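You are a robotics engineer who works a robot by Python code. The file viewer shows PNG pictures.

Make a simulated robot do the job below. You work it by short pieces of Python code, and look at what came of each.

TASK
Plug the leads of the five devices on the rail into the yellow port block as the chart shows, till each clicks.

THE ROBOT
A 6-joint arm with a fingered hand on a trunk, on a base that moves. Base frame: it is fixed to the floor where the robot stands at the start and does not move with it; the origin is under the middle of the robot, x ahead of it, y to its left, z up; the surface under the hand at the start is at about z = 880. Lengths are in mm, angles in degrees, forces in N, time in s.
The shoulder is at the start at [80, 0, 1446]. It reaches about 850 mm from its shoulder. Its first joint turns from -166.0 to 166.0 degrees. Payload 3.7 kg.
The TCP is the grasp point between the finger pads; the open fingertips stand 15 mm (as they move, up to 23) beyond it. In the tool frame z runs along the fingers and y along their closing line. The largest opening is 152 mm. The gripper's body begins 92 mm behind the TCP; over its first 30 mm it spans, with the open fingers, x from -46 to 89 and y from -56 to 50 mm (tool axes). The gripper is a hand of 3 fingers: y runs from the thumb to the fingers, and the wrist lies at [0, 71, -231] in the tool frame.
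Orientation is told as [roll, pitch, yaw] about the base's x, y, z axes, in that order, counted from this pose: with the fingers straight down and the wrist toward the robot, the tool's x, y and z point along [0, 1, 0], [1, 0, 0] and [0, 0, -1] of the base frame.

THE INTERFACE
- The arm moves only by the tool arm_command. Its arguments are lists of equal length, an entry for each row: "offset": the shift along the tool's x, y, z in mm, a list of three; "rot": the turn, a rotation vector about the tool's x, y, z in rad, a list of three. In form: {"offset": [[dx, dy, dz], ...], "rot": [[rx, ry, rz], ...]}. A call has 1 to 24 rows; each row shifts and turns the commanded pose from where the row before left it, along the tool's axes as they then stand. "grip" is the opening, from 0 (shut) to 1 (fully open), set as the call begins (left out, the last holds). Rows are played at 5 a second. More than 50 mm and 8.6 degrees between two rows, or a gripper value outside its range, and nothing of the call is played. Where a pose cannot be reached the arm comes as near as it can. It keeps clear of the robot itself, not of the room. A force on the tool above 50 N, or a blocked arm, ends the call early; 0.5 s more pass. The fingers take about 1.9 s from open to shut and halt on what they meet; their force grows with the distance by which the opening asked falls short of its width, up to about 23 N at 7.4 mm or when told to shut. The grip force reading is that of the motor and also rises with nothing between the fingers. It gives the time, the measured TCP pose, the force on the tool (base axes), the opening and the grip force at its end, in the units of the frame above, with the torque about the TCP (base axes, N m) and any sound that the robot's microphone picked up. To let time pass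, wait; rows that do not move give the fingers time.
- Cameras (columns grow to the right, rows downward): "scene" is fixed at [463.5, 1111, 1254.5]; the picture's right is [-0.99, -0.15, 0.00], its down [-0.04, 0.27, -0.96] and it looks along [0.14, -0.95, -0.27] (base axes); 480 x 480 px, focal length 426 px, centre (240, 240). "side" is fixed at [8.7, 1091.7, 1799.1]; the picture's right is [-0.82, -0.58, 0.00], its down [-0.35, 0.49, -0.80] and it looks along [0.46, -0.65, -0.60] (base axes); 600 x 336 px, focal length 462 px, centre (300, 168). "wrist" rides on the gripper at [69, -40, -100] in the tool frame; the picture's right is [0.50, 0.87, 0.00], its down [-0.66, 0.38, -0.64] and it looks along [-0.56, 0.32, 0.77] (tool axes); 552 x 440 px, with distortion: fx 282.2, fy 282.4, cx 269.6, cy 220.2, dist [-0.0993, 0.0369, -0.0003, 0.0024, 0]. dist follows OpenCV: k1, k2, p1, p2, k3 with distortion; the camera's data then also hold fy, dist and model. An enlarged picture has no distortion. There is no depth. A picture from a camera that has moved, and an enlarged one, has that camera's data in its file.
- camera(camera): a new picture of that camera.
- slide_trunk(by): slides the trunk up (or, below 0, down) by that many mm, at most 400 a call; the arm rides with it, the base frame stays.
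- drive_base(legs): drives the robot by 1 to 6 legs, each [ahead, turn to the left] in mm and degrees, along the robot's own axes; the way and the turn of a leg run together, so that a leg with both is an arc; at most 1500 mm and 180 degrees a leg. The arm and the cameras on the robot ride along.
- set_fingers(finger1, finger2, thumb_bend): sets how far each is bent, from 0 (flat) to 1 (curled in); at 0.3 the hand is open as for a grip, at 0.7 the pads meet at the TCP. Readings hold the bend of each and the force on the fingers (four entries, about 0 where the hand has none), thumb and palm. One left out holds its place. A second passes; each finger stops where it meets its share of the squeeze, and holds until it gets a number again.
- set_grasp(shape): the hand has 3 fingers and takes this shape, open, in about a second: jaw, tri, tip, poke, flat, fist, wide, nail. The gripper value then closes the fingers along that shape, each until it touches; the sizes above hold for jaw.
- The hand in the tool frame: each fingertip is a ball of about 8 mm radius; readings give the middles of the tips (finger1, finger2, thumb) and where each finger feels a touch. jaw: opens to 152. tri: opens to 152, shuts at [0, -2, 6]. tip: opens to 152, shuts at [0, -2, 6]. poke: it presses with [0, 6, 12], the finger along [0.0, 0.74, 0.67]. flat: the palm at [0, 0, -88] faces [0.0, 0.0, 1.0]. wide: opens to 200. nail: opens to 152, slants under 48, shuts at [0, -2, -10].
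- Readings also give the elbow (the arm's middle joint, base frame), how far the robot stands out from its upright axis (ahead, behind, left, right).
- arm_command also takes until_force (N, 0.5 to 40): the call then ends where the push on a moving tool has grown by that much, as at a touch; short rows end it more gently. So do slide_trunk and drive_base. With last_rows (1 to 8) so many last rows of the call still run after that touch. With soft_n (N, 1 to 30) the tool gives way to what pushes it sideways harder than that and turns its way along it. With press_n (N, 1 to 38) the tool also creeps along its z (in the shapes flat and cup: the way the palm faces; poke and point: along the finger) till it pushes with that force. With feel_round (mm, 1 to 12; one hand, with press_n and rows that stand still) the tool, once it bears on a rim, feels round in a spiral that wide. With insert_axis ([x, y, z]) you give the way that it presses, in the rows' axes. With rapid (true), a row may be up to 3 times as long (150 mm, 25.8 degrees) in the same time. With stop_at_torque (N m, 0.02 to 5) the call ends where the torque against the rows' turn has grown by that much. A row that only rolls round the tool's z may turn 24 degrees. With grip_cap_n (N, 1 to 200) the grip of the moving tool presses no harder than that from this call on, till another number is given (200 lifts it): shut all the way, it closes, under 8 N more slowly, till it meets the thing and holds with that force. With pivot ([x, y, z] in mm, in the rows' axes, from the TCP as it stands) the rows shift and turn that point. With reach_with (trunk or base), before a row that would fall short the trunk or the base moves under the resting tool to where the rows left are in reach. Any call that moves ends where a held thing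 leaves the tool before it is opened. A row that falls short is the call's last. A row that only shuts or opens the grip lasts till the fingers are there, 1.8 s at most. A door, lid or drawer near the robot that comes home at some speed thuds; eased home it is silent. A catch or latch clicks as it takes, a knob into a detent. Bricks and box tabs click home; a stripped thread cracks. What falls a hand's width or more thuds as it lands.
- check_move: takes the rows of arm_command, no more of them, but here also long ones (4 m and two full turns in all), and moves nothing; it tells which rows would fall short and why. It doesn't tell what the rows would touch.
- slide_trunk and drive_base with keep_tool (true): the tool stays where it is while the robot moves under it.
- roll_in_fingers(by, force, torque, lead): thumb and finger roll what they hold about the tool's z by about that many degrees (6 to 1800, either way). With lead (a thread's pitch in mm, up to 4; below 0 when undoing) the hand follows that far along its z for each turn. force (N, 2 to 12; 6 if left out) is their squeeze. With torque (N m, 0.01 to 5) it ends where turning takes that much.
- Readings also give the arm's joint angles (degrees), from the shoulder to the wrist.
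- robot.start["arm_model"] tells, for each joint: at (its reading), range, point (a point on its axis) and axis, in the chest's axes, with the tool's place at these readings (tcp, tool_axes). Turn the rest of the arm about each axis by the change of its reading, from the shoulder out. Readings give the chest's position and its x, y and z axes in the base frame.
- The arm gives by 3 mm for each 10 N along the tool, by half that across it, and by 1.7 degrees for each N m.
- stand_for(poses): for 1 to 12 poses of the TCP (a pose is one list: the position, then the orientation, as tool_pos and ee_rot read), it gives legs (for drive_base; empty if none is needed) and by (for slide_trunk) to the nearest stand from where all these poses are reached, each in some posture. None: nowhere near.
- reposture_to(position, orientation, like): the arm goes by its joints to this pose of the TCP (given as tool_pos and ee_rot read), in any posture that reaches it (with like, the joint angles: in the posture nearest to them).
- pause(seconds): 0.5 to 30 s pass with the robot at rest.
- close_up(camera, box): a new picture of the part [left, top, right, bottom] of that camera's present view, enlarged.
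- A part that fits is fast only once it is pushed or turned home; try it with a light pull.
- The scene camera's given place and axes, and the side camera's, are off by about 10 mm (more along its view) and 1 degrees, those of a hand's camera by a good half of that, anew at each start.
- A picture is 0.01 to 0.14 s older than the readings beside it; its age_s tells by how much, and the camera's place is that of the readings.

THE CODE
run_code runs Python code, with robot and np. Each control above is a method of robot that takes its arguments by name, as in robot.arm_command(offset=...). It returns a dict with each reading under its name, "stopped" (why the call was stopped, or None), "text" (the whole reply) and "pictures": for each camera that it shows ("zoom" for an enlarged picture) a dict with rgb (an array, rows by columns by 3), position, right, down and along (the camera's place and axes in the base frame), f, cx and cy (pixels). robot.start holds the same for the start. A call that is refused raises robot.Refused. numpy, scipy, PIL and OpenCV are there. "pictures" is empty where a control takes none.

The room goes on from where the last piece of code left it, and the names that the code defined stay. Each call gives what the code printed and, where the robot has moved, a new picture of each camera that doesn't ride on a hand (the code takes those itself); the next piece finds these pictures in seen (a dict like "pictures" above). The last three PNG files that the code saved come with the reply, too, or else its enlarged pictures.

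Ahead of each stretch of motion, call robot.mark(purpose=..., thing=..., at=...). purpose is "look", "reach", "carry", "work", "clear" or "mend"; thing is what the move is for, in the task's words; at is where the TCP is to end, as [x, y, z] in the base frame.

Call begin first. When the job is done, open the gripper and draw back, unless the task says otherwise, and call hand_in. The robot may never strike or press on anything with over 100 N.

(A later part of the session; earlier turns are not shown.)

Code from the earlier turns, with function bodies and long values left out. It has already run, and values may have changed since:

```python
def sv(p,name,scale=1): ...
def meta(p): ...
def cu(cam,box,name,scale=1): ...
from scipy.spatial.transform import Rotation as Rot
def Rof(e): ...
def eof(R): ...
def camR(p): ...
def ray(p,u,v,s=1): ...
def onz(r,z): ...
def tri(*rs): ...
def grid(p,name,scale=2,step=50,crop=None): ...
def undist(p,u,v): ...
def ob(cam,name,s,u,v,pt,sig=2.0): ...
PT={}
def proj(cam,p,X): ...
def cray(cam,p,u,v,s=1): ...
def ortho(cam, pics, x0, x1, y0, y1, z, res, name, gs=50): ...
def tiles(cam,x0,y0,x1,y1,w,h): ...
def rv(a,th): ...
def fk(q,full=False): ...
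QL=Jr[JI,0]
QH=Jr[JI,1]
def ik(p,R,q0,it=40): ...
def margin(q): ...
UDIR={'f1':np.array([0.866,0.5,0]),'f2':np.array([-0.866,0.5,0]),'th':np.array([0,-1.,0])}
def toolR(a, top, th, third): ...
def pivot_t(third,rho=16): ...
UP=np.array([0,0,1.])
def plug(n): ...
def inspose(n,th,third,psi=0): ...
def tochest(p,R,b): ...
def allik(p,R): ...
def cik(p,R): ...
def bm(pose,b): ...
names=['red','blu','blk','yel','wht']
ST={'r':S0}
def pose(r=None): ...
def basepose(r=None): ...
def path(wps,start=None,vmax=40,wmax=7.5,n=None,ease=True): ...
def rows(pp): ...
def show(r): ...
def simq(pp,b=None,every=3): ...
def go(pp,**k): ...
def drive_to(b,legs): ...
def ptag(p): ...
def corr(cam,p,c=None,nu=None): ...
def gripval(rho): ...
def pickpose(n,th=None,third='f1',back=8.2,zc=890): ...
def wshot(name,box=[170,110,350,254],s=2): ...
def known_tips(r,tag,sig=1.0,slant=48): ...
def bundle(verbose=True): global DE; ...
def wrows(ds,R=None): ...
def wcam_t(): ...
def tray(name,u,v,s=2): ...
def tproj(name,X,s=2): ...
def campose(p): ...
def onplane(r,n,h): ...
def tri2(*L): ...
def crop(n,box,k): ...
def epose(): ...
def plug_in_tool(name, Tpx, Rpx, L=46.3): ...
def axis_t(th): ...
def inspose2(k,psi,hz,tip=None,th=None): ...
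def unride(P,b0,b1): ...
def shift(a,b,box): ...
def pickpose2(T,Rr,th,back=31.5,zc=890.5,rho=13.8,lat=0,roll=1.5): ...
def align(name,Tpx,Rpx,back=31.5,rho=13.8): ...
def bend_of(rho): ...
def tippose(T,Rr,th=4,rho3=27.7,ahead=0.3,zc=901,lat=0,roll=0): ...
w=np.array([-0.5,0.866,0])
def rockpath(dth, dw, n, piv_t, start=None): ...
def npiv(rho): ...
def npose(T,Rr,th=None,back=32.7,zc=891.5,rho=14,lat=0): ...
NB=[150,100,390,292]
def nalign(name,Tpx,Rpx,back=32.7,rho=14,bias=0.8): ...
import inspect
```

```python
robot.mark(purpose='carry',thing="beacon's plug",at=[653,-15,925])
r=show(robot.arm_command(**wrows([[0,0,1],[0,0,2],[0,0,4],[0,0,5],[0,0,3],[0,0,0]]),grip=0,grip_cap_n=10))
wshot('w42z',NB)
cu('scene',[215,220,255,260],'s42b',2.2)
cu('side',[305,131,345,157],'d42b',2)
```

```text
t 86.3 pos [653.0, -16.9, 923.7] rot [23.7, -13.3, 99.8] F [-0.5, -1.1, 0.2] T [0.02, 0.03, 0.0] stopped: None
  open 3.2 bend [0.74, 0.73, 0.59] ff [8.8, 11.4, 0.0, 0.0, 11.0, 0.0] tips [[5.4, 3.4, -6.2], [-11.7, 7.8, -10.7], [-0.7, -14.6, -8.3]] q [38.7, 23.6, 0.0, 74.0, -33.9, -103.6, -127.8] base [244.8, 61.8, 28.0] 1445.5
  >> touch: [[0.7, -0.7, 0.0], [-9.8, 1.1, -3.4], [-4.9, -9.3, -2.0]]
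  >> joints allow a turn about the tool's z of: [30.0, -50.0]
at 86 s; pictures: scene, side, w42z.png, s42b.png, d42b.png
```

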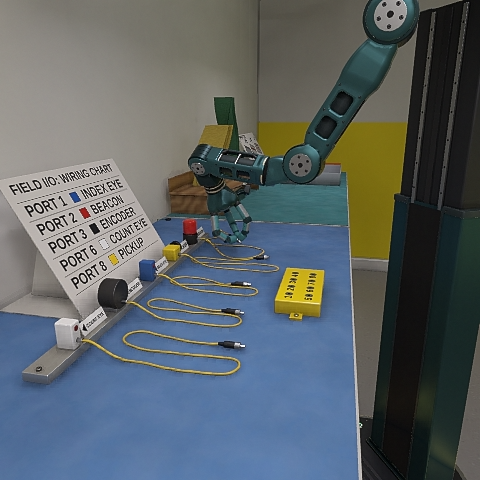

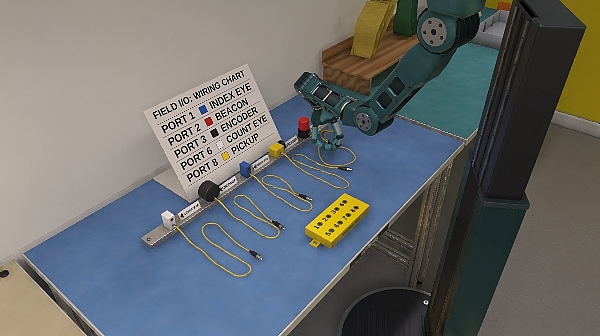

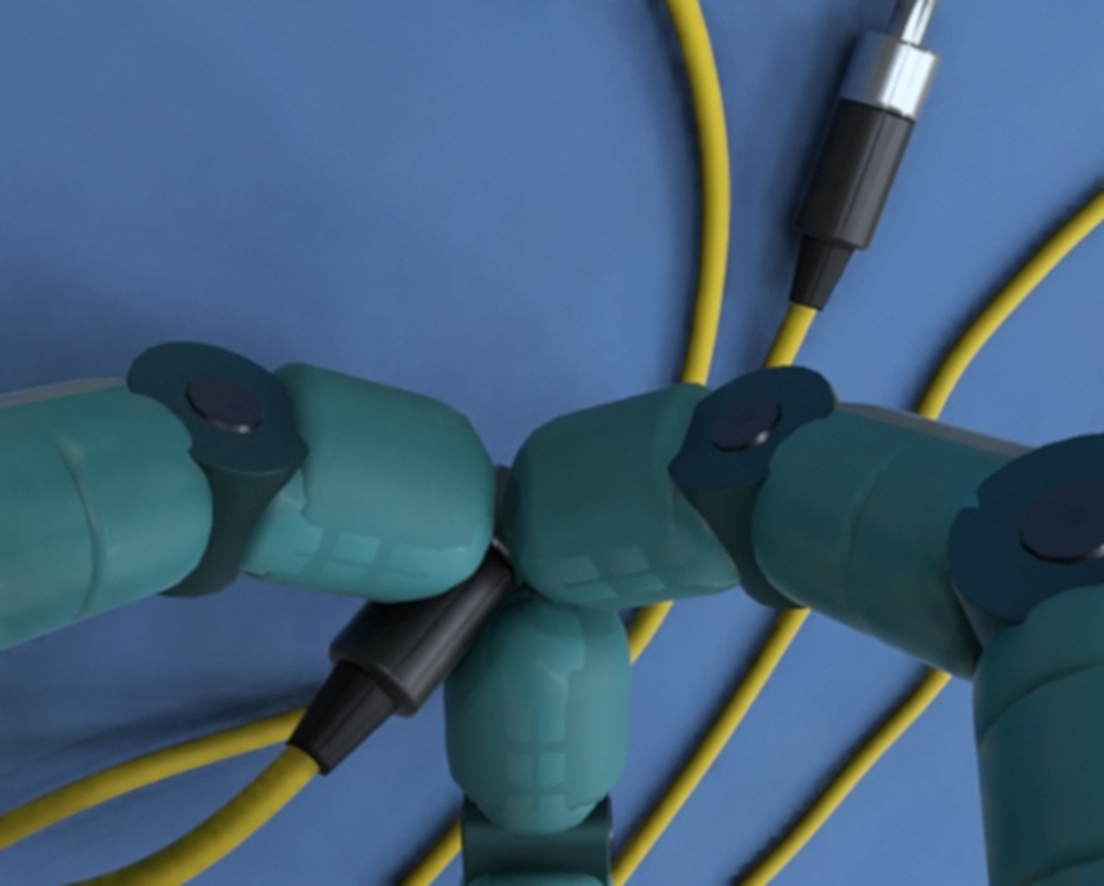

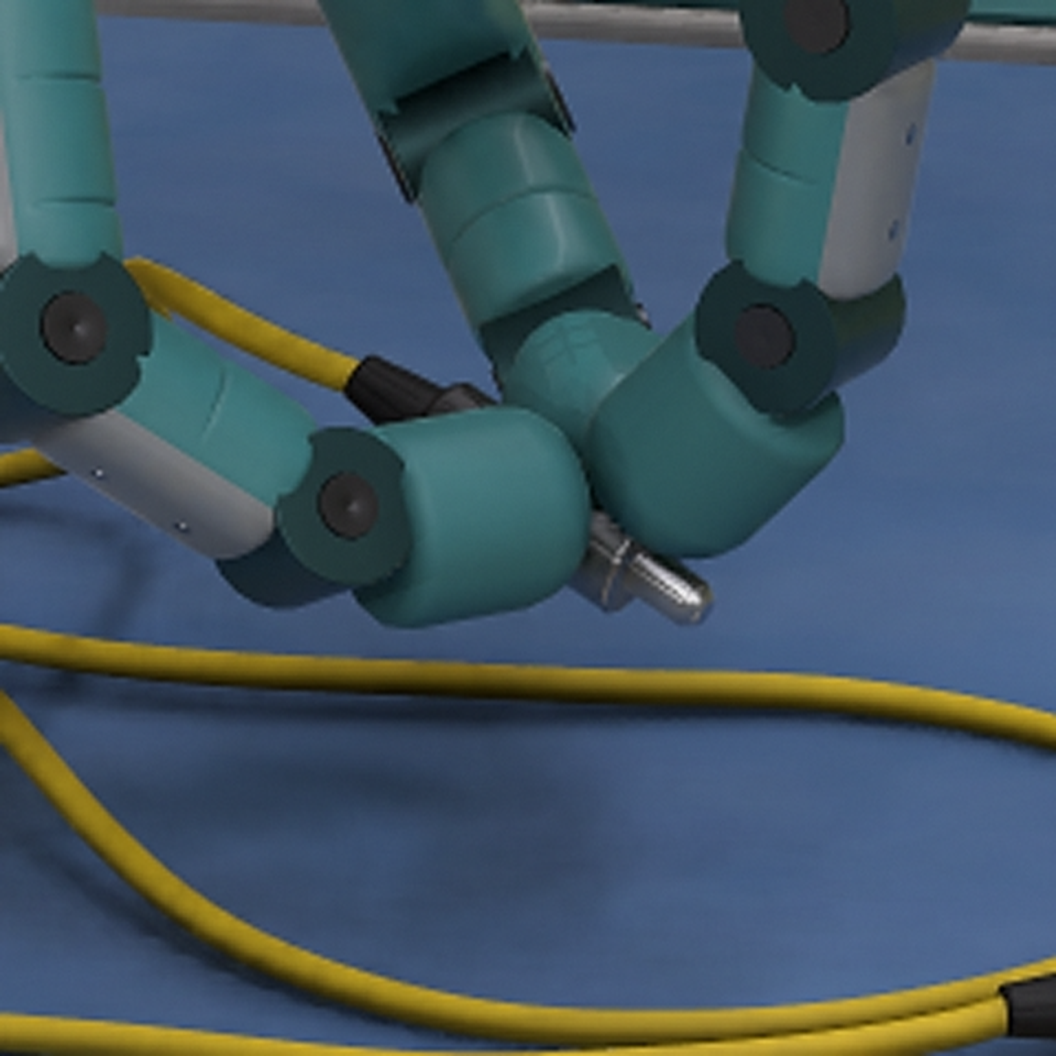

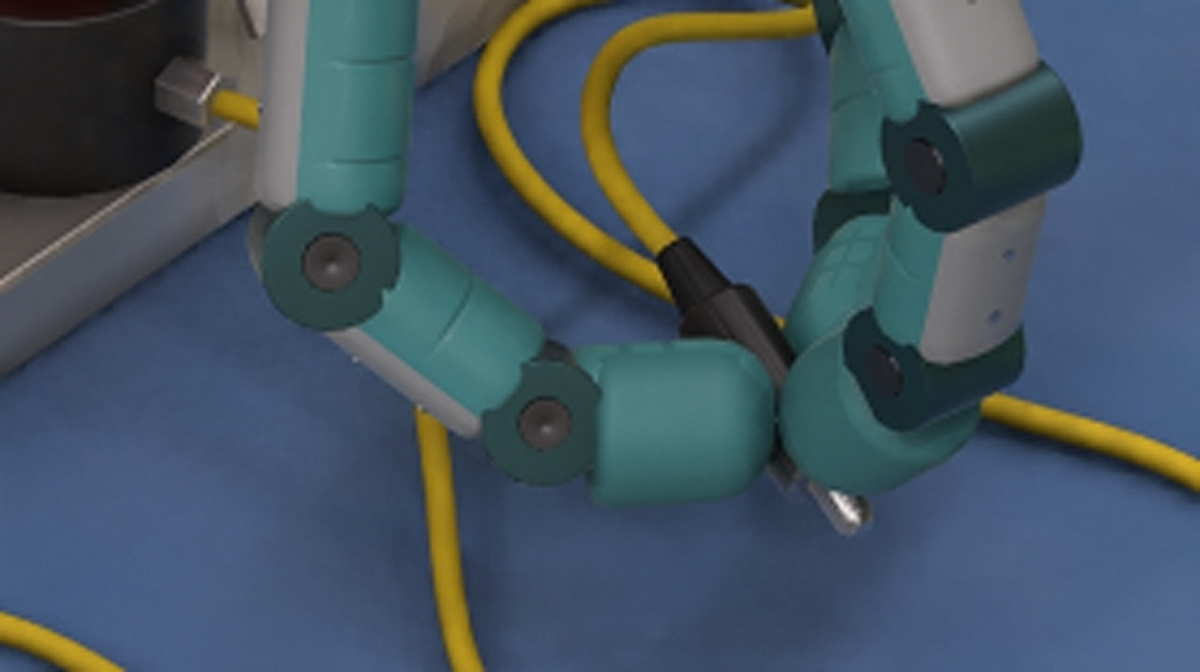

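```python
print(PT)
T=tri2(('scene','s42b',706,613,2.2),('side','d42b',857,525,2)); Rr=tri2(('scene','s42b',355,372,2.2),('side','d42b',670,245,2))
print(T,Rr)
```

```text
{'P1': array([499.05, 302.84, 910.44]), 'P2': array([496.32, 262.85, 910.45]), 'P3': array([493.5 , 223.24, 910.46]), 'P4': array([490.67, 183.32, 910.45]), 'P5': array([459.46, 305.63, 910.44]), 'P6': array([456.75, 265.84, 910.44]), 'P7': array([453.92, 225.86, 910.44]), 'P8': array([450.92, 185.88, 910.45]), 'b1': array([525.  , 335.05, 882.17]), 'b2': array([437.56, 340.81, 882.15]), 'blkR': array([628.74, 351.22, 886.74]), 'blkT': array([581.85, 355.07, 886.62]), 'bluR': array([634.96, 212.34, 886.82]), 'bluT': array([588.23, 208.22, 886.5 ]), 'redR': array([602.76, -86.83, 886.4 ]), 'redT': array([556.03, -89.38, 887.13]), 's0f1': array([578.37,  21.13, 918.6 ]), 's0f2': array([ 578.57, -128.44,  917.14]), 's0th': array([449.18, -53.54, 918.42]), 't1': array([525.12, 335.39, 909.66]), 't2': array([438.05, 340.9 , 908.66]), 't3': array([512.03, 148.37, 909.34]), 't4': array([424.7 , 155.21, 909.87]), 'whtR': array([608.95, 476.02, 886.5 ]), 'whtT': array([561.89, 478.77, 886.86]), 'yelR': array([581.02,   4.42, 886.68]), 'yelT': array([534.17,   0.97, 886.66]), 's1f1': array([542.25, -86.11, 978.38]), 's1f2': array([580.07, -60.63, 971.8 ]), 's1th': array([ 582.92, -106.95,  972.89]), 's2f1': array([565.76, -88.07, 931.49]), 's2f2': array([589.14, -67.24, 905.52]), 's2th': array([ 591.54, -106.98,  905.82])}
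(array([644.94, -11.88, 916.9 ]), [np.float64(0.20972450479899452), np.float64(0.20972450479884086)]) (array([684.68, -27.48, 936.99]), [np.float64(0.19001223277959517), np.float64(0.19001223277937665)])
at 86 s; pictures: none, as the robot has not moved
```

```python
p,R=epose()
Tt=R.T@(T[0]-p); Rt=R.T@(Rr[0]-p); ax=(Tt-Rt)/np.linalg.norm(Tt-Rt)
u=UDIR['f1']/np.linalg.norm(UDIR['f1'])
print('tip',Tt,'rear',Rt,'len',np.linalg.norm(Tt-Rt),'u,w,z tip',Tt@u,Tt@w,Tt[2],'theta',np.degrees(np.arctan2(ax[2],ax@u)),'side',np.degrees(np.arcsin(ax@w)))
print('wrist check',tproj('w42z',Rt),tproj('w42z',Tt))
pa=cu('side',[200,100,420,223],'ov1',2)
pb=cu('scene',[130,190,340,400],'ov2',2)
```

```text
tip [ 2.8   3.65 10.64] rear [-20.74 -13.24 -26.59] len 47.17979903677958 u,w,z tip 4.252617015778847 1.7633235540256869 10.643913636064026 theta 52.243210272853176 side 3.4741599077264427
wrist check [326.4  776.27] [587.11 457.12]
at 86 s; pictures: ov1.png, ov2.png
```

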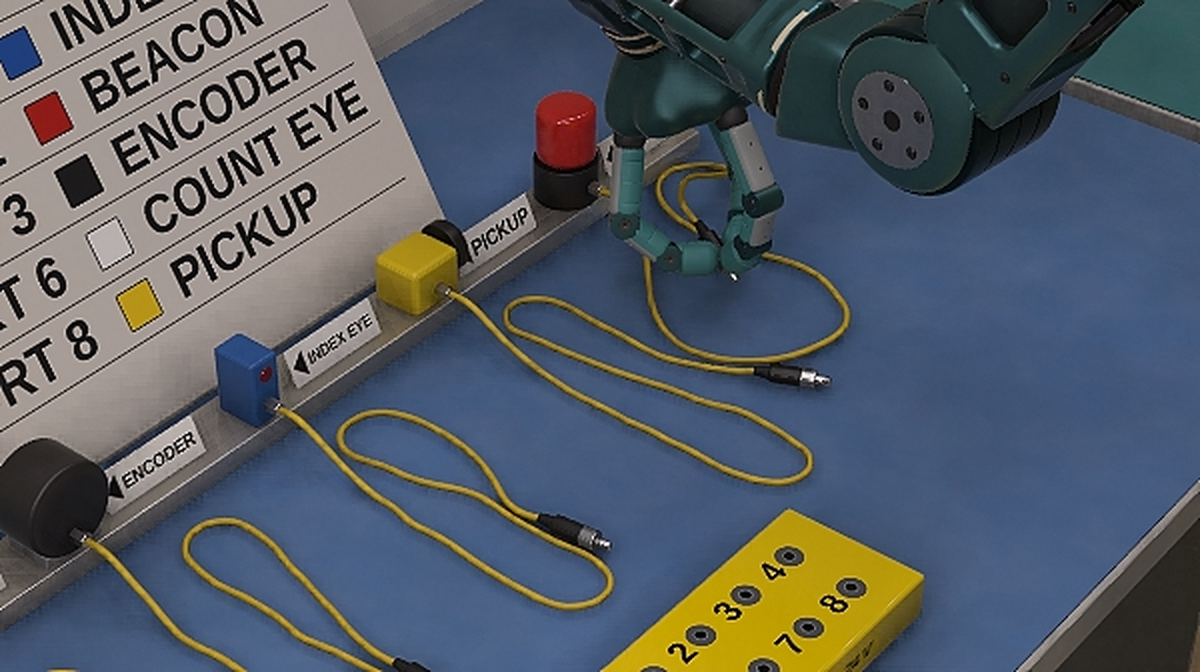

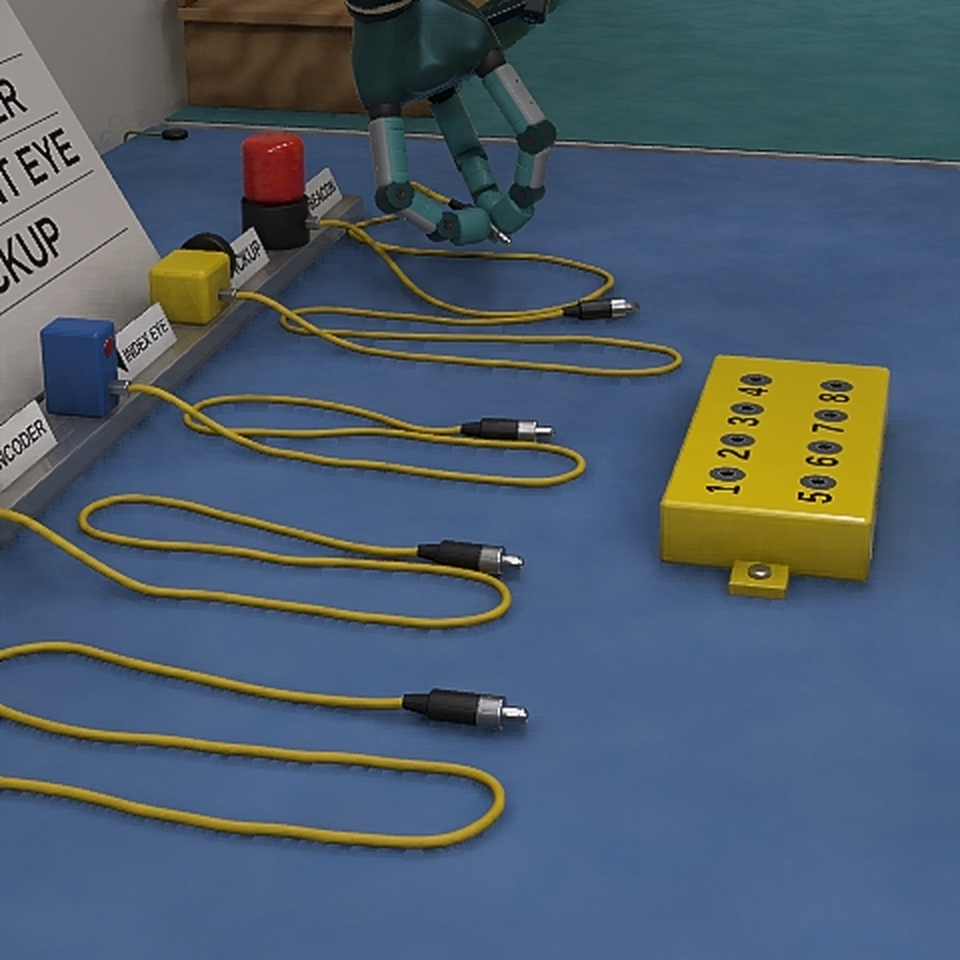

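```python
pa=cu('side',[270,100,420,184],'ov1',1); pb=cu('side',[220,150,380,240],'ov2',1); pc=cu('side',[180,190,340,280],'ov3',1); pd=robot.camera(camera='side')['pictures']['side']
im=ortho('side',[pd,pc,pb,pa],380,860,-180,560,883,1.7,'o1.png')
```

```text
at 86 s; pictures: ov2.png, ov3.png, o1.png
```

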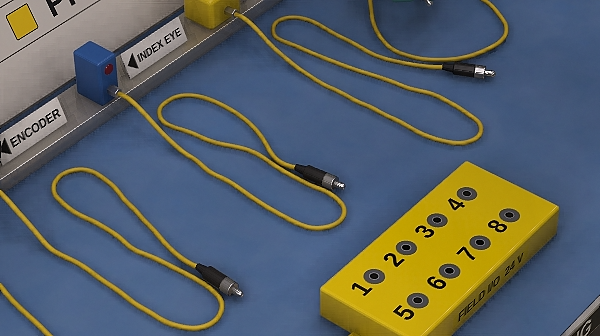

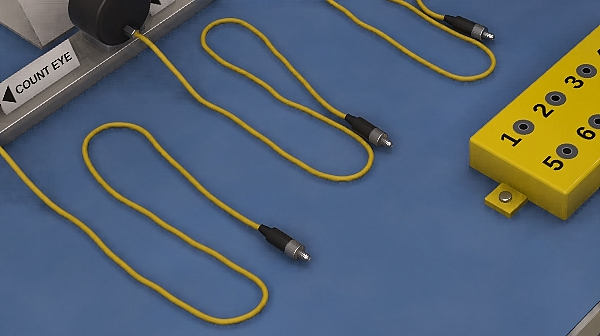

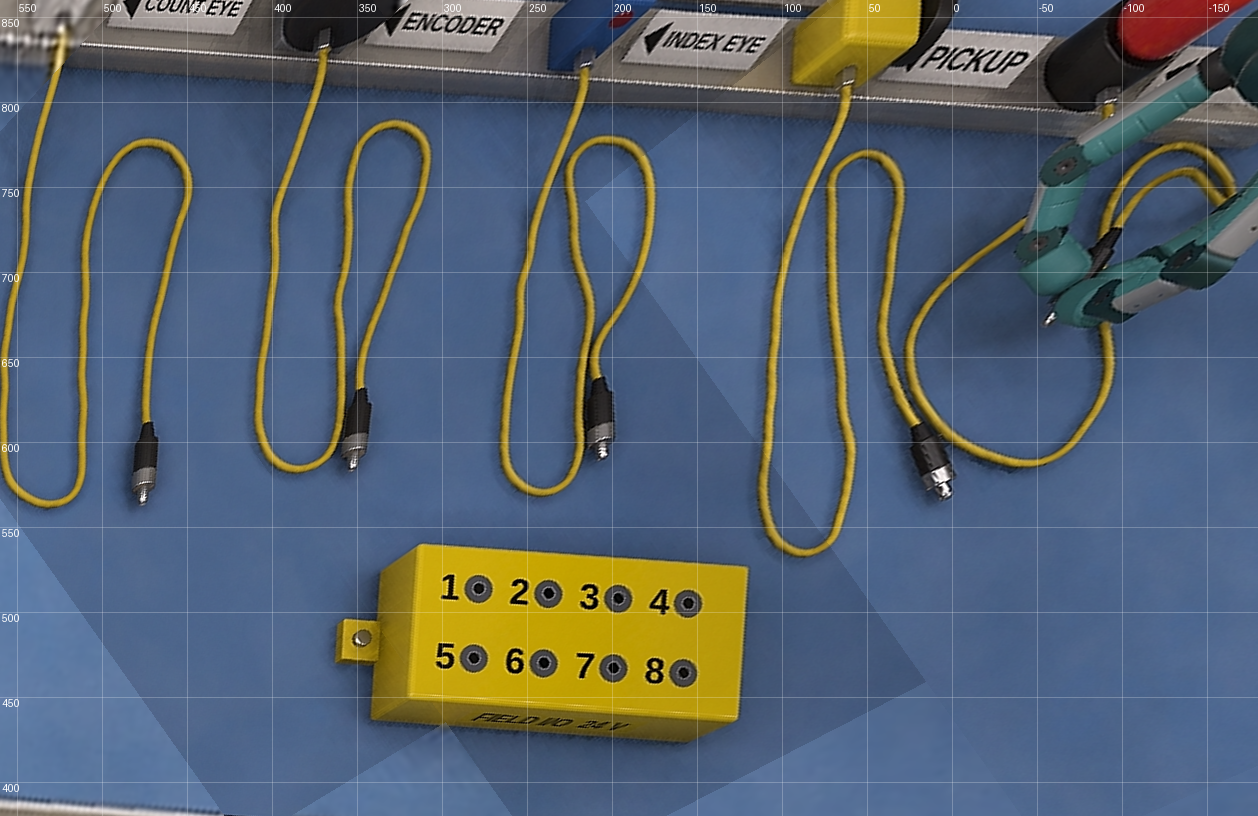

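```python
def handR(psi,lean):
    # f1 points to heading 180+psi; hand leans by `lean` deg toward f1's side
    top=-np.array([np.cos(np.radians(psi)),np.sin(np.radians(psi)),0]); return toolR(-UP,top,90-lean,'f1')
b=basepose(); print(b,QL,QH)
for bb in [b,drive_to(b,[[-60,0]]),drive_to(b,[[-100,10]]),drive_to(b,[[-130,30]]),drive_to(b,[[0,20]])]:
    print(np.round(bb))
    for lean in (0,10,20,30):
        out=[]
        for tip in ([526,262,905],[496,263,930],[496,263,901]):
            R_=handR(-4,lean); m,q=bm((np.array(tip)-R_@Tt,R_),bb); out.append((round(m),np.round(q).astype(int).tolist()))
        print('  ',lean,out)
```

```text
(244.4, 61.0, 28.0, 1445.5) [-164.  -66.    2. -164. -115. -172.] [164. 124. 147. 164.  55. 172.]
[ 244.   61.   28. 1446.]
   0 [(-4, [-23, -1, 108, -42, -119, -82]), (-11, [-28, -3, 115, -44, -126, -83]), (-6, [-28, -4, 110, -41, -121, -78])]
   10 [(-2, [-30, -5, 110, -48, -117, -73]), (-10, [-36, -6, 117, -50, -125, -74]), (-5, [-36, -7, 111, -47, -120, -68])]
   20 [(-1, [-38, -8, 109, -54, -116, -62]), (-10, [-44, -9, 116, -56, -125, -63]), (-6, [-44, -9, 110, -52, -121, -57])]
   30 [(-2, [-46, -9, 106, -59, -117, -51]), (-11, [-53, -10, 112, -61, -126, -53]), (-8, [-53, -10, 106, -58, -123, -46])]
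[ 191.   33.   28. 1446.]
   0 [(0, [-19, 8, 96, -41, -115, -84]), (-7, [-23, 6, 105, -43, -122, -85]), (-2, [-23, 5, 100, -41, -117, -81])]
   10 [(3, [-25, 4, 100, -47, -112, -76]), (-5, [-29, 2, 108, -50, -120, -78]), (0, [-29, 1, 102, -47, -115, -72])]
   20 [(4, [-31, 1, 101, -54, -111, -66]), (-3, [-36, -1, 108, -56, -118, -68]), (1, [-36, -2, 102, -53, -114, -63])]
   30 [(5, [-37, -2, 98, -60, -110, -56]), (-3, [-43, -3, 106, -62, -118, -58]), (1, [-43, -4, 99, -59, -114, -52])]
[ 161.    7.   38. 1446.]
   0 [(4, [-6, 15, 88, -41, -111, -84]), (-3, [-10, 12, 97, -43, -118, -86]), (1, [-10, 11, 92, -41, -114, -82])]
   10 [(6, [-11, 10, 92, -47, -109, -77]), (-1, [-15, 8, 101, -49, -116, -79]), (3, [-15, 7, 95, -47, -112, -74])]
   20 [(9, [-16, 6, 94, -54, -106, -68]), (2, [-21, 4, 102, -55, -113, -71]), (5, [-21, 4, 96, -53, -110, -65])]
   30 [(10, [-22, 3, 92, -60, -105, -58]), (3, [-27, 1, 100, -62, -112, -61]), (6, [-27, 1, 94, -60, -109, -55])]
[ 150.  -27.   58. 1446.]
   0 [(7, [15, 21, 79, -40, -108, -83]), (0, [12, 17, 89, -42, -115, -86]), (4, [12, 17, 84, -40, -111, -82])]
   10 [(9, [11, 16, 84, -47, -106, -77]), (2, [7, 13, 94, -48, -113, -79]), (6, [7, 12, 88, -47, -109, -75])]
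   20 [(12, [6, 11, 87, -53, -103, -68]), (5, [2, 9, 96, -55, -110, -71]), (8, [2, 8, 90, -53, -107, -66])]
   30 [(13, [1, 8, 86, -60, -102, -58]), (7, [-3, 6, 95, -62, -108, -62]), (10, [-3, 6, 89, -60, -105, -56])]
[ 244.   61.   48. 1446.]
   0 [(0, [3, -2, 109, -42, -115, -87]), (-7, [-2, -4, 117, -44, -122, -87]), (-3, [-2, -5, 111, -42, -118, -82])]
   10 [(2, [-4, -6, 111, -48, -113, -77]), (-5, [-10, -8, 119, -50, -120, -78]), (-1, [-10, -9, 113, -47, -116, -72])]
   20 [(3, [-12, -10, 111, -54, -112, -66]), (-5, [-19, -11, 118, -56, -120, -67]), (-1, [-19, -12, 112, -53, -116, -61])]
   30 [(3, [-20, -12, 108, -60, -112, -54]), (-6, [-27, -13, 115, -62, -121, -55]), (-3, [-27, -13, 109, -58, -118, -49])]
at 86 s; pictures: none, as the robot has not moved
```

```python
def bsh(sx,sy,target,z=1446):
    h=np.degrees(np.arctan2(target[1]-sy,target[0]-sx)); return (sx-80*np.cos(np.radians(h)),sy-80*np.sin(np.radians(h)),h,z)
def scan(Ps,xs,ys,z=1446):
    print('      '+' '.join('%4d'%y for y in ys))
    for x in xs:
        print('%4d  '%x+' '.join('%4d'%min(bm(P,bsh(x,y,Ps[0][0],z))[0] for P in Ps) for y in ys))
xs=[340,300,260,220,180,140,100]; ys=list(range(700,-251,-75))
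TIPC=np.array([0,0,24.])
for psi in (-4,20):
  for z in (1446,1478):
    print('ins psi',psi,'z',z)
    R_=handR(psi,5); scan([(np.array(t)-R_@TIPC,R_) for t in ([496,263,925],[496,263,901])],xs,ys,z)
for k,T_,R__ in [('blu',PT['bluT'],PT['bluR']),('blk',PT['blkT'],PT['blkR']),('wht',PT['whtT'],PT['whtR']),('yel',np.array([565,7,886.8]),np.array([609,21,886.8]))]:
    P=npose(T_,R__); print(k); scan([P,(P[0]+30*UP,P[1])],xs[:4],ys,1478)
```

```text
ins psi -4 z 1446
       700  625  550  475  400  325  250  175  100   25  -50 -125 -200
 340     1   -2   -7    2   10    8    7   -7  -15  -18  -17  -12  -99
 300    -4   -7    0   11   14   12   11   -2  -10  -13  -12   -7  -99
 260    -6    0    6   17   18   17   13    1   -5   -8   -8   -3  -99
 220    -1    4   12   22   24   22   15    5   -1   -4   -3    2  -99
 180     3    9   17   26   30   26   17    8    3    0    1    8  -99
 140     8   14   21   30   33   26   19   12    7    5    6  -99  -99
 100    14   19   25   33   34   28   21   15   11   10   13  -99  -99
ins psi -4 z 1478
       700  625  550  475  400  325  250  175  100   25  -50 -125 -200
 340     2   -1   -7    3   17   15   13   -2  -10  -13  -12   -6  -99
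 300    -3   -7    0   12   20   18   16    2   -5   -8   -7   -2  -99
 260    -7    0    7   19   25   23   18    6    0   -3   -3    2  -99
 220    -1    5   13   25   30   28   20   10    3    0    1    9  -99
 180     4   10   18   29   36   31   22   13    7    5    6  -99  -99
 140     9   15   23   33   39   32   24   17   12   10   12  -99  -99
 100    14   21   28   36   40   33   26   20   16   15    6  -99  -99
ins psi 20 z 1446
       700  625  550  475  400  325  250  175  100   25  -50 -125 -200
 340    28   23   19   14    1    7    8    9    0   -4   -4   -1    6
 300    24   18   12    4   -6   10   11   15    5    0    0    2   11
 260    20   13    6   -2    1   14   15   19   10    5    4    7   12
 220    16    8    1   -7    7   19   20   22   14   10    9   12  -99
 180    12    4   -3   -2   10   25   26   24   18   14   14   17  -99
 140     9    0   -7    1   13   26   33   27   21   18   18   23  -99
 100     7   -2   -4    5   16   27   35   29   25   23   24  -99  -99
ins psi 20 z 1478
       700  625  550  475  400  325  250  175  100   25  -50 -125 -200
 340    32   27   22   16    3   14   14   14    4    0    0    3   12
 300    27   21   15    6   -6   17   17   20   10    5    4    7  -99
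 260    23   16    8   -1    2   21   21   24   15   10    9   12  -99
 220    19   11    2   -7    7   25   26   27   19   15   14   17  -99
 180    15    6   -2   -2   12   28   32   30   23   19   18   23  -99
 140    12    2   -7    2   15   29   38   32   27   23   24    6  -99
 100   -99   -1   -4    5   17   30   41   35   30   28   29  -99  -99
blu
       700  625  550  475  400  325  250  175  100   25  -50 -125 -200
 340   -99  -99    5   11   18   23   16   10    6    5    9  -99  -99
 300   -99  -99   11   15   22   25   18   13   10   11  -99  -99  -99
 260   -99  -99  -99   21   26   28   22   18   16  -99  -99  -99  -99
 220   -99  -99  -99  -99   15   26   27   19  -99  -99  -99  -99  -99
blk
       700  625  550  475  400  325  250  175  100   25  -50 -125 -200
 340    14   18   25   20   12    6    2    1    4  -99  -99  -99  -99
 300     2   23   28   21   15    9    6    6  -99  -99  -99  -99  -99
 260   -99   14   32   24   18   14   12  -99  -99  -99  -99  -99  -99
 220   -99  -99  -99   21   24   19  -99  -99  -99  -99  -99  -99  -99
wht
       700  625  550  475  400  325  250  175  100   25  -50 -125 -200
 340    19   23   15    8    2    0    0  -99  -99  -99  -99  -99  -99
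 300    23   23   16   10    5    3    6  -99  -99  -99  -99  -99  -99
 260    27   26   19   13   10    9  -99  -99  -99  -99  -99  -99  -99
 220    18   30   23   18   16  -99  -99  -99  -99  -99  -99  -99  -99
yel
       700  625  550  475  400  325  250  175  100   25  -50 -125 -200
 340   -99  -99  -99  -99   -5   -7    0   10   22   17   11    7    7
 300   -99  -99  -99  -99   -7   -3    4   13   23   19   14   11   12
 260   -99  -99  -99  -99  -99    1    7   15   25   22   18   16    8
 220   -99  -99  -99  -99  -99    7   12   19   27   26   23   17  -99
at 86 s; pictures: none, as the robot has not moved
```

```python
b0=basepose(); b0=(b0[0],b0[1],b0[2],b0[3]+32)
P0=pose(); P0=(P0[0]+32*UP,P0[1])
def col(b):
    h=np.radians(b[2]); return max(b[0]+px*np.cos(h)-py*np.sin(h) for px in(-65,-240) for py in (-110,110))
for l1,l2 in [([-80,50],[290,0]),([-100,50],[310,0]),([-100,46],[310,0]),([-60,48],[280,6]),([-70,45],[290,12])]:
    b1=drive_to(b0,[l1]); P1=unride(P0,b1,b0); b2=drive_to(b1,[l2])
    ms=[round(bm(P1,drive_to(b1,[[l2[0]*f,l2[1]*f]]))[0]) for f in np.linspace(0,1,7)]
    sh=np.array(b2[:2])+80*np.array([np.cos(np.radians(b2[2])),np.sin(np.radians(b2[2]))])
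    R_=handR(-4,3)
    print(l1,l2,'b1',np.round(b1[:3]),'P1',P1[0].round(),eof(P1[1]).round(),'b2',np.round(b2[:3]),'sh',sh.round(),'col',round(col(b2)),ms)
    print('     ins',[round(bm((PT['P%d'%k]+h*UP-R_@TIPC,R_),b2)[0]) for k in (2,1,3,6) for h in (25,-9)],'picks',[round(bm(npose(PT[k+'T'],PT[k+'R']),b2)[0]) for k in('blu','blk','wht')], bm((PT['P2']-R_@TIPC,R_),b2)[1].round())
print(ST['r']['text'])
```

```text
[-80, 50] [290, 0] b1 [198.  -1.  78.] P1 [520. 262. 956.] [ 24. -13. 150.] b2 [258. 283.  78.] sh [275. 361.] col 352 [12, 11, 12, 14, 17, 13, 5]
     ins [20, 27, 20, 27, 22, 29, 16, 23] picks [32, 21, 14] [  89.  -20.  121.  -32.  -75. -125.]
[-100, 50] [310, 0] b1 [186. -16.  78.] P1 [508. 247. 956.] [ 24. -13. 150.] b2 [251. 287.  78.] sh [267. 365.] col 345 [12, 11, 12, 14, 18, 10, 2]
     ins [22, 28, 21, 28, 23, 30, 17, 24] picks [33, 22, 15] [  90.  -18.  120.  -32.  -75. -126.]
[-100, 46] [310, 0] b1 [183. -15.  74.] P1 [523. 225. 956.] [ 24. -13. 146.] b2 [269. 283.  74.] sh [291. 360.] col 356 [12, 11, 12, 14, 18, 10, 2]
     ins [19, 26, 19, 26, 20, 27, 15, 22] picks [31, 19, 12] [  85.  -23.  123.  -32.  -73. -125.]
[-60, 48] [280, 6] b1 [209.  15.  76.] P1 [540. 267. 956.] [ 24. -13. 148.] b2 [262. 290.  82.] sh [273. 369.] col 362 [12, 11, 12, 14, 17, 14, 6]
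     ins [21, 28, 21, 28, 22, 29, 16, 24] picks [32, 21, 14] [  95.  -19.  121.  -31.  -74. -127.]
[-70, 45] [290, 12] b1 [201.   8.  73.] P1 [545. 242. 956.] [ 24. -13. 145.] b2 [256. 293.  85.] sh [263. 372.] col 360 [12, 11, 13, 15, 19, 12, 5]
     ins [22, 29, 22, 29, 24, 30, 18, 25] picks [33, 23, 16] [  98.  -17.  120.  -31.  -74. -127.]
time_s: 86.3
tool_pos: [653.0, -16.9, 923.7]
ee_rot: [23.7, -13.3, 99.8]
wrist_force: [-0.5, -1.1, 0.2]
torque: [0.02, 0.03, 0.0]
opening: 3.2
finger_force: 7.0
shape: nail
bend: [0.74, 0.73, 0.59]
finger forces: [8.8, 11.4, 0.0, 0.0, 11.0, 0.0]
fingertips: [[5.4, 3.4, -6.2], [-11.7, 7.8, -10.7], [-0.7, -14.6, -8.3]]
touch: [[0.7, -0.7, 0.0], [-9.8, 1.1, -3.4], [-4.9, -9.3, -2.0]]
joint angles: [38.7, 23.6, 0.0, 74.0, -33.9, -103.6, -127.8]
elbow: [481.0, 68.9, 1144.0]
joints allow a turn about the tool's z of: [30.0, -50.0]
trunk travel left (down, up): [-806.0, 34.0]
robot x, y, heading: [244.8, 61.8, 28.0]
stands out: [479.0, 268.0, 304.0, 349.0]
chest position: [244.4, 61.0, 1445.5]
chest axes: [[0.8819, 0.4714, 0.0], [-0.4714, 0.8819, 0.0001], [0.0001, -0.0001, 1.0]]
at 86 s; pictures: none, as the robot has not moved
```

```python
robot.mark(purpose='carry',thing="beacon's plug",at=[508,247,956])
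r=show(robot.slide_trunk(by=32))
if r['stopped'] is None:
    r=show(robot.drive_base(legs=[[-100,50]]))
wshot('w43z',NB)
pa=cu('side',[250,110,420,205],'ov1',2)
```

```text
t 87.3 pos [652.0, -15.6, 957.1] rot [23.7, -13.3, 99.8] F [0.5, 0.5, -0.2] T [0.0, 0.0, 0.01] stopped: None
  open 3.2 bend [0.74, 0.73, 0.59] ff [8.8, 12.3, 0.0, 0.0, 11.0, 0.1] tips [[5.4, 3.4, -6.2], [-11.7, 7.8, -10.7], [-0.7, -14.6, -8.3]] q [38.7, 23.5, 0.0, 73.8, -33.9, -103.4, -127.8] base [244.8, 61.8, 28.0] 1478.0
  >> touch: [[0.8, -0.9, 0.2], [-10.5, 0.9, -3.4], [-5.6, -8.9, -2.4]]
t 90.7 pos [507.6, 248.4, 956.7] rot [23.7, -13.2, 149.9] F [0.3, 0.4, -0.4] T [-0.01, 0.01, -0.01] stopped: None
  open 3.2 bend [0.74, 0.73, 0.59] ff [8.5, 13.0, 0.0, 0.0, 11.0, 0.0] tips [[5.4, 3.4, -6.2], [-11.7, 7.8, -10.7], [-0.7, -14.6, -8.3]] q [38.7, 23.6, 0.0, 73.9, -33.9, -103.5, -127.7] base [186.7, -18.1, 78.4] 1478.5
  >> touch: [[0.5, -0.7, -0.3], [-9.8, 1.5, -3.7], [-5.1, -9.2, -3.0]]
at 91 s; pictures: scene, side, w43z.png, ov1.png
```

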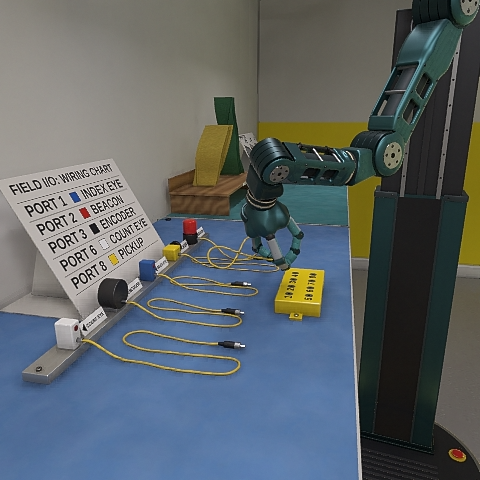

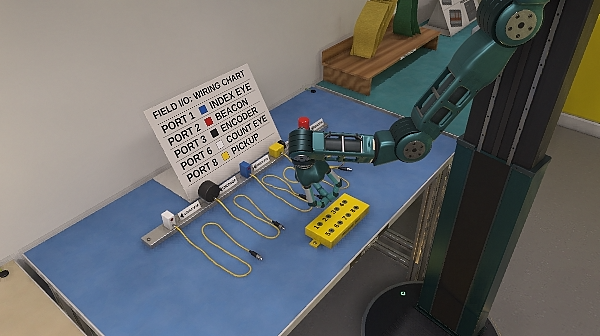

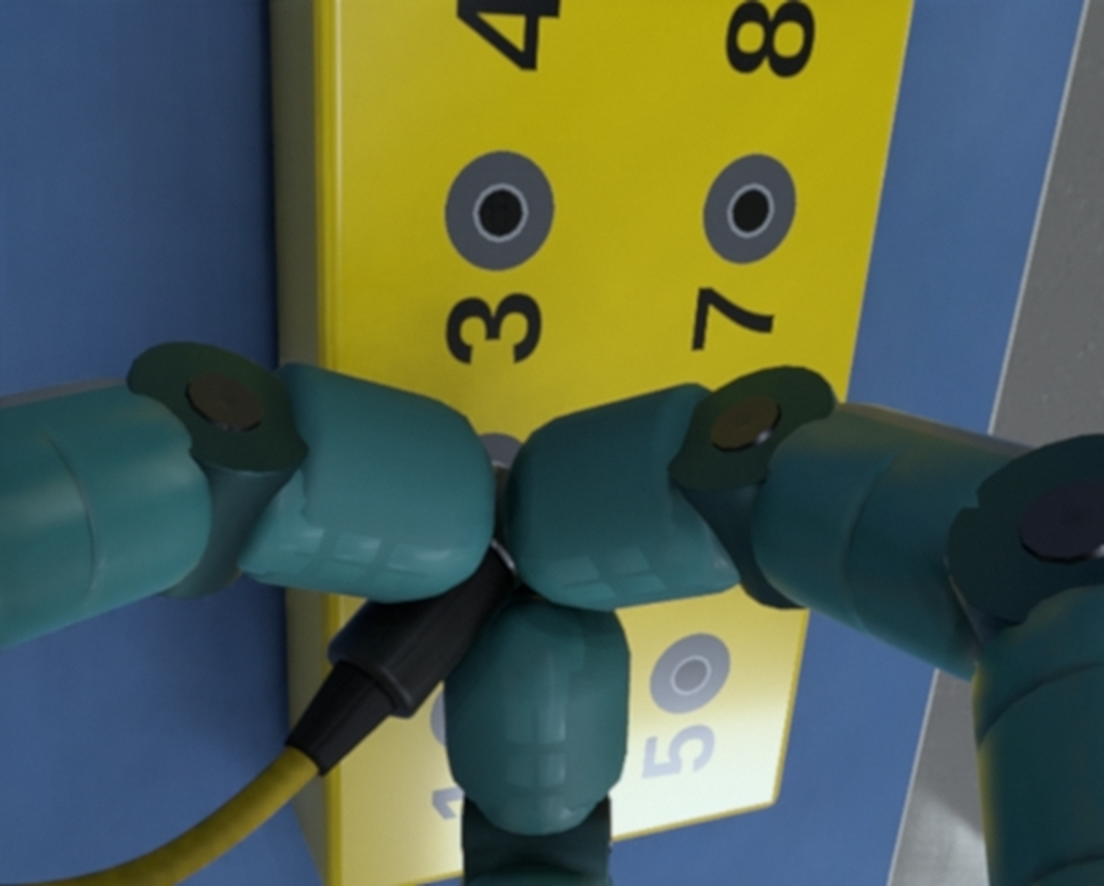

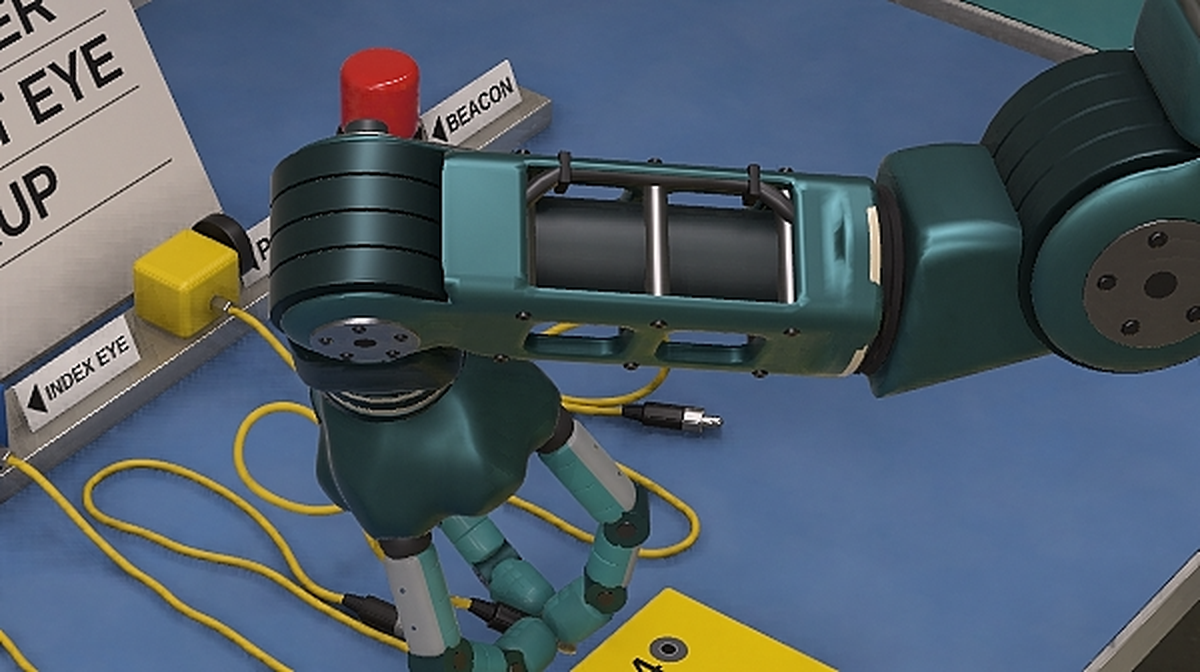

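```python
PW43=epose()
for k,px in (('P3',(500,211)),('P7',(750,208)),('P5',(690,673))):
    o,d=tray('w43z',*px); X=onz((PW43[0]+PW43[1]@o,PW43[1]@d),910.45); print(k,X.round(1),(X-PT[k]).round(1))
r=show(robot.drive_base(legs=[[290,0]],keep_tool=True))
wshot('w44z',NB)
pb=cu('scene',[170,200,340,370],'ov2',2)
```

```text
P3 [493.2 224.9 910.4] [-0.3  1.6 -0. ]
P7 [453.8 227.4 910.4] [-0.2  1.5  0. ]
P5 [459.3 306.1 910.4] [-0.2  0.4  0. ]
t 98.0 pos [508.8, 248.2, 955.7] rot [23.7, -13.2, 149.9] F [0.8, -0.3, -0.1] T [-0.01, 0.03, 0.02] stopped: None
  open 3.2 bend [0.74, 0.73, 0.59] ff [7.7, 11.8, 0.0, 0.0, 10.6, 0.1] tips [[5.4, 3.4, -6.2], [-11.7, 7.8, -10.7], [-0.7, -14.6, -8.3]] q [79.9, -3.6, 0.0, 110.6, -29.4, -89.5, -167.0] base [247.1, 270.7, 78.3] 1476.8
  >> touch: [[1.1, -1.3, -0.1], [-9.7, 0.5, -3.3], [-4.6, -9.1, -2.3]]
at 98 s; pictures: scene, side, w44z.png, ov2.png
```

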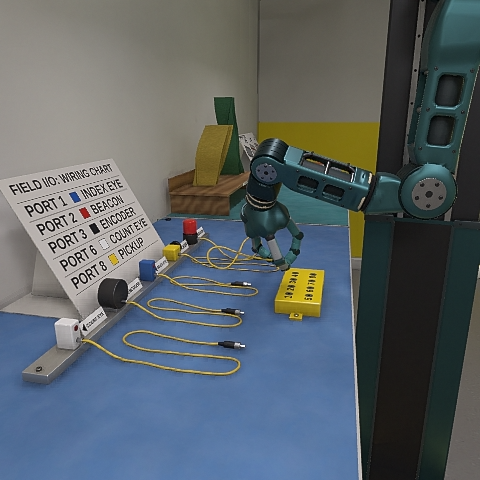

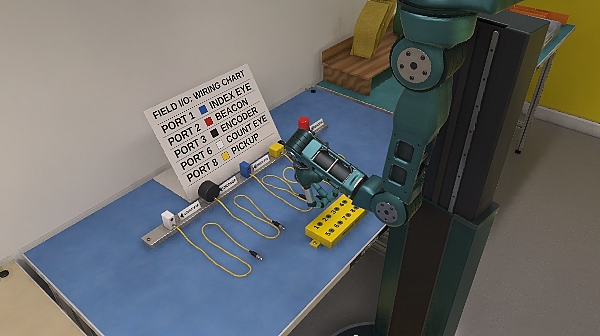

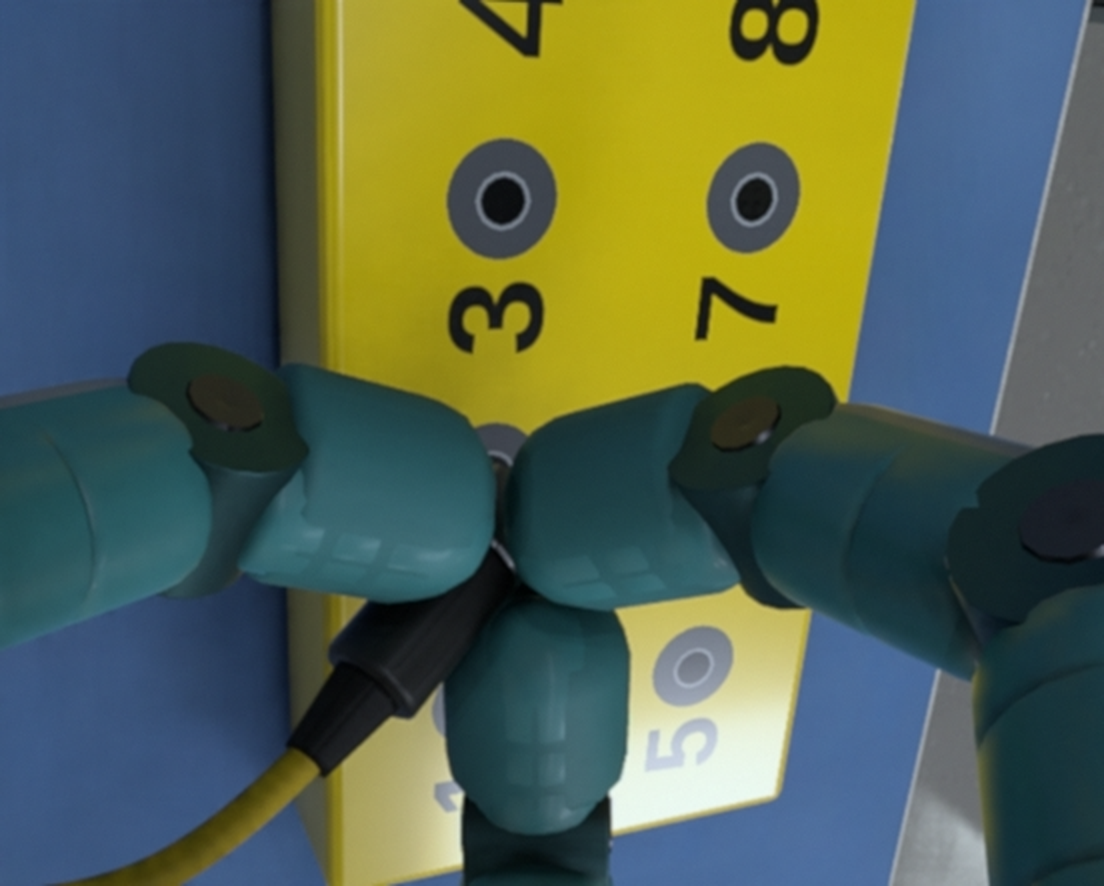

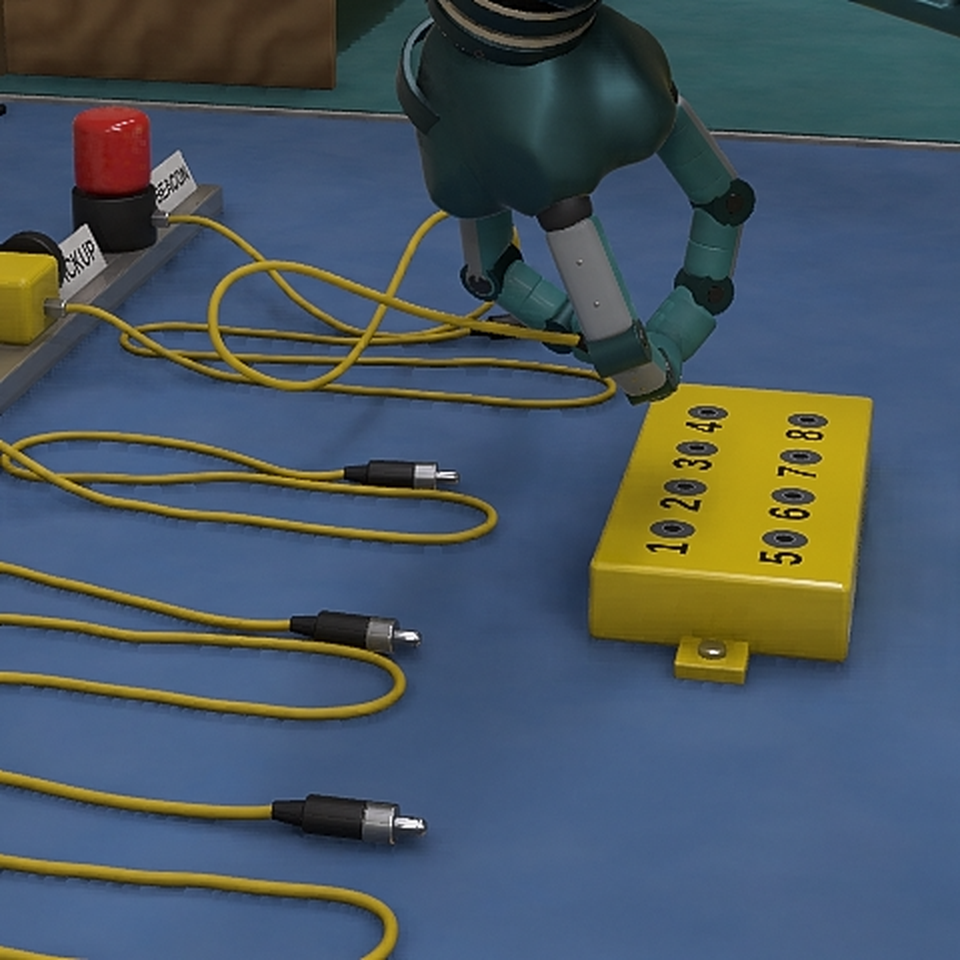

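```python
NX=np.array([np.cos(np.radians(-4)),np.sin(np.radians(-4)),0])
Rv=handR(-4,0)
face=PT['P2']+24*NX
pA=face+NX*8+UP*(-4.5)-Rv@Tt
pW=face+NX*12+UP*22-Rv@Tt
p0,R0=pose()
Rm=Rot.from_rotvec(Rot.from_matrix(Rv@R0.T).as_rotvec()*0.9).as_matrix()@R0
pp=path([(pW,Rm),(pA,Rv)],vmax=14,wmax=6)
print(len(pp),pA,simq(pp))
robot.mark(purpose='carry',thing="beacon's plug",at=pA.round(0).tolist())
r=go(pp)
wshot('w45z',NB)
cu('scene',[255,250,305,300],'s45',2.2)
cu('side',[300,180,360,214],'d45',2)
```

```text
0 [508.8 248.2 955.7] -21 [ 100    0  110   16 -136   41]
    3 [514.21 249.27 955.68] -26 [  95    3  107   -1 -141   10]
    6 [520.38 250.62 955.55] -24 [  90    3  105  -24 -139  -29]
    9 [525.28 251.87 955.26] -15 [  86    2  106  -37 -130  -58]
    12 [529.06 253.02 954.78] -5 [  84    1  108  -43 -120  -78]
    15 [531.86 254.06 954.05] 5 [  82   -2  110  -44 -110  -93]
    18 [533.84 255.01 953.04] 13 [  82   -3  112  -42 -102 -105]
    21 [535.13 255.86 951.7 ] 20 [  83   -5  113  -39  -95 -115]
    24 [535.88 256.63 949.98] 25 [  83   -6  114  -36  -90 -122]
    27 [536.24 257.31 947.83] 28 [  84   -7  114  -34  -87 -127]
    30 [536.35 257.91 945.23] 30 [  84   -7  114  -33  -85 -129]
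    33 [535.25 258.41 935.35] 33 [  84   -8  113  -33  -82 -127]
    35 [532.37 258.56 916.6 ] 36 [  84  -10  110  -34  -79 -122]
36 [532.37 258.56 916.6 ] -26.827409421928763
Traceback (most recent call last):
  File "code76", line 11, in <module>
    r=go(pp)
  File "code13", line 38, in go
    def go(pp,**k): return show(robot.arm_command(**rows(pp),**k))
                                ~~~~~~~~~~~~~~~~~^^^^^^^^^^^^^^^^
Refused: offset must be a list of 1 to 24 entries
at 98 s; pictures: none, as the robot has not moved
```

```python
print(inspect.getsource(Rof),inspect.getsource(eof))
import types
used=set()
for n_,f_ in list(globals().items()):
    if isinstance(f_,types.FunctionType) and f_.__globals__ is globals():
        def names(c):
            s=set(c.co_names)
            for k_ in c.co_consts:
                if isinstance(k_,types.CodeType): s|=names(k_)
            return s
        used|={x for x in names(f_.__code__) if x in globals() and not isinstance(globals()[x],(types.FunctionType,types.ModuleType))}
print(sorted(used))
R0=np.array([[0,1,0],[1,0,0],[0,0,-1.]])
print(bm(pose(),basepose()), epose()[0], eof(epose()[1]))
```

```text
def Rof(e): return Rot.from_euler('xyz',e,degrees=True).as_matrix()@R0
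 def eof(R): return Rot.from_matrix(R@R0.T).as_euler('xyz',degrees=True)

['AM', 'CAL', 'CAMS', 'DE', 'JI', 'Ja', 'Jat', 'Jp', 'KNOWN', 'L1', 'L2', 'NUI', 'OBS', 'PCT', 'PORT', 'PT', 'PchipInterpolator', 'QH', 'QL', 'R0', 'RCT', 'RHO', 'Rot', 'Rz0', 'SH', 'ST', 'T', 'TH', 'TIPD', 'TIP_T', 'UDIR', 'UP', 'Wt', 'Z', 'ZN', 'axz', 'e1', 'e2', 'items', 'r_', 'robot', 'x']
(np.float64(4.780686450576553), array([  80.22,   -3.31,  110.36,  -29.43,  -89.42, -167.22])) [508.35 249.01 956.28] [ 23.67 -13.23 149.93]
at 98 s; pictures: none, as the robot has not moved
```

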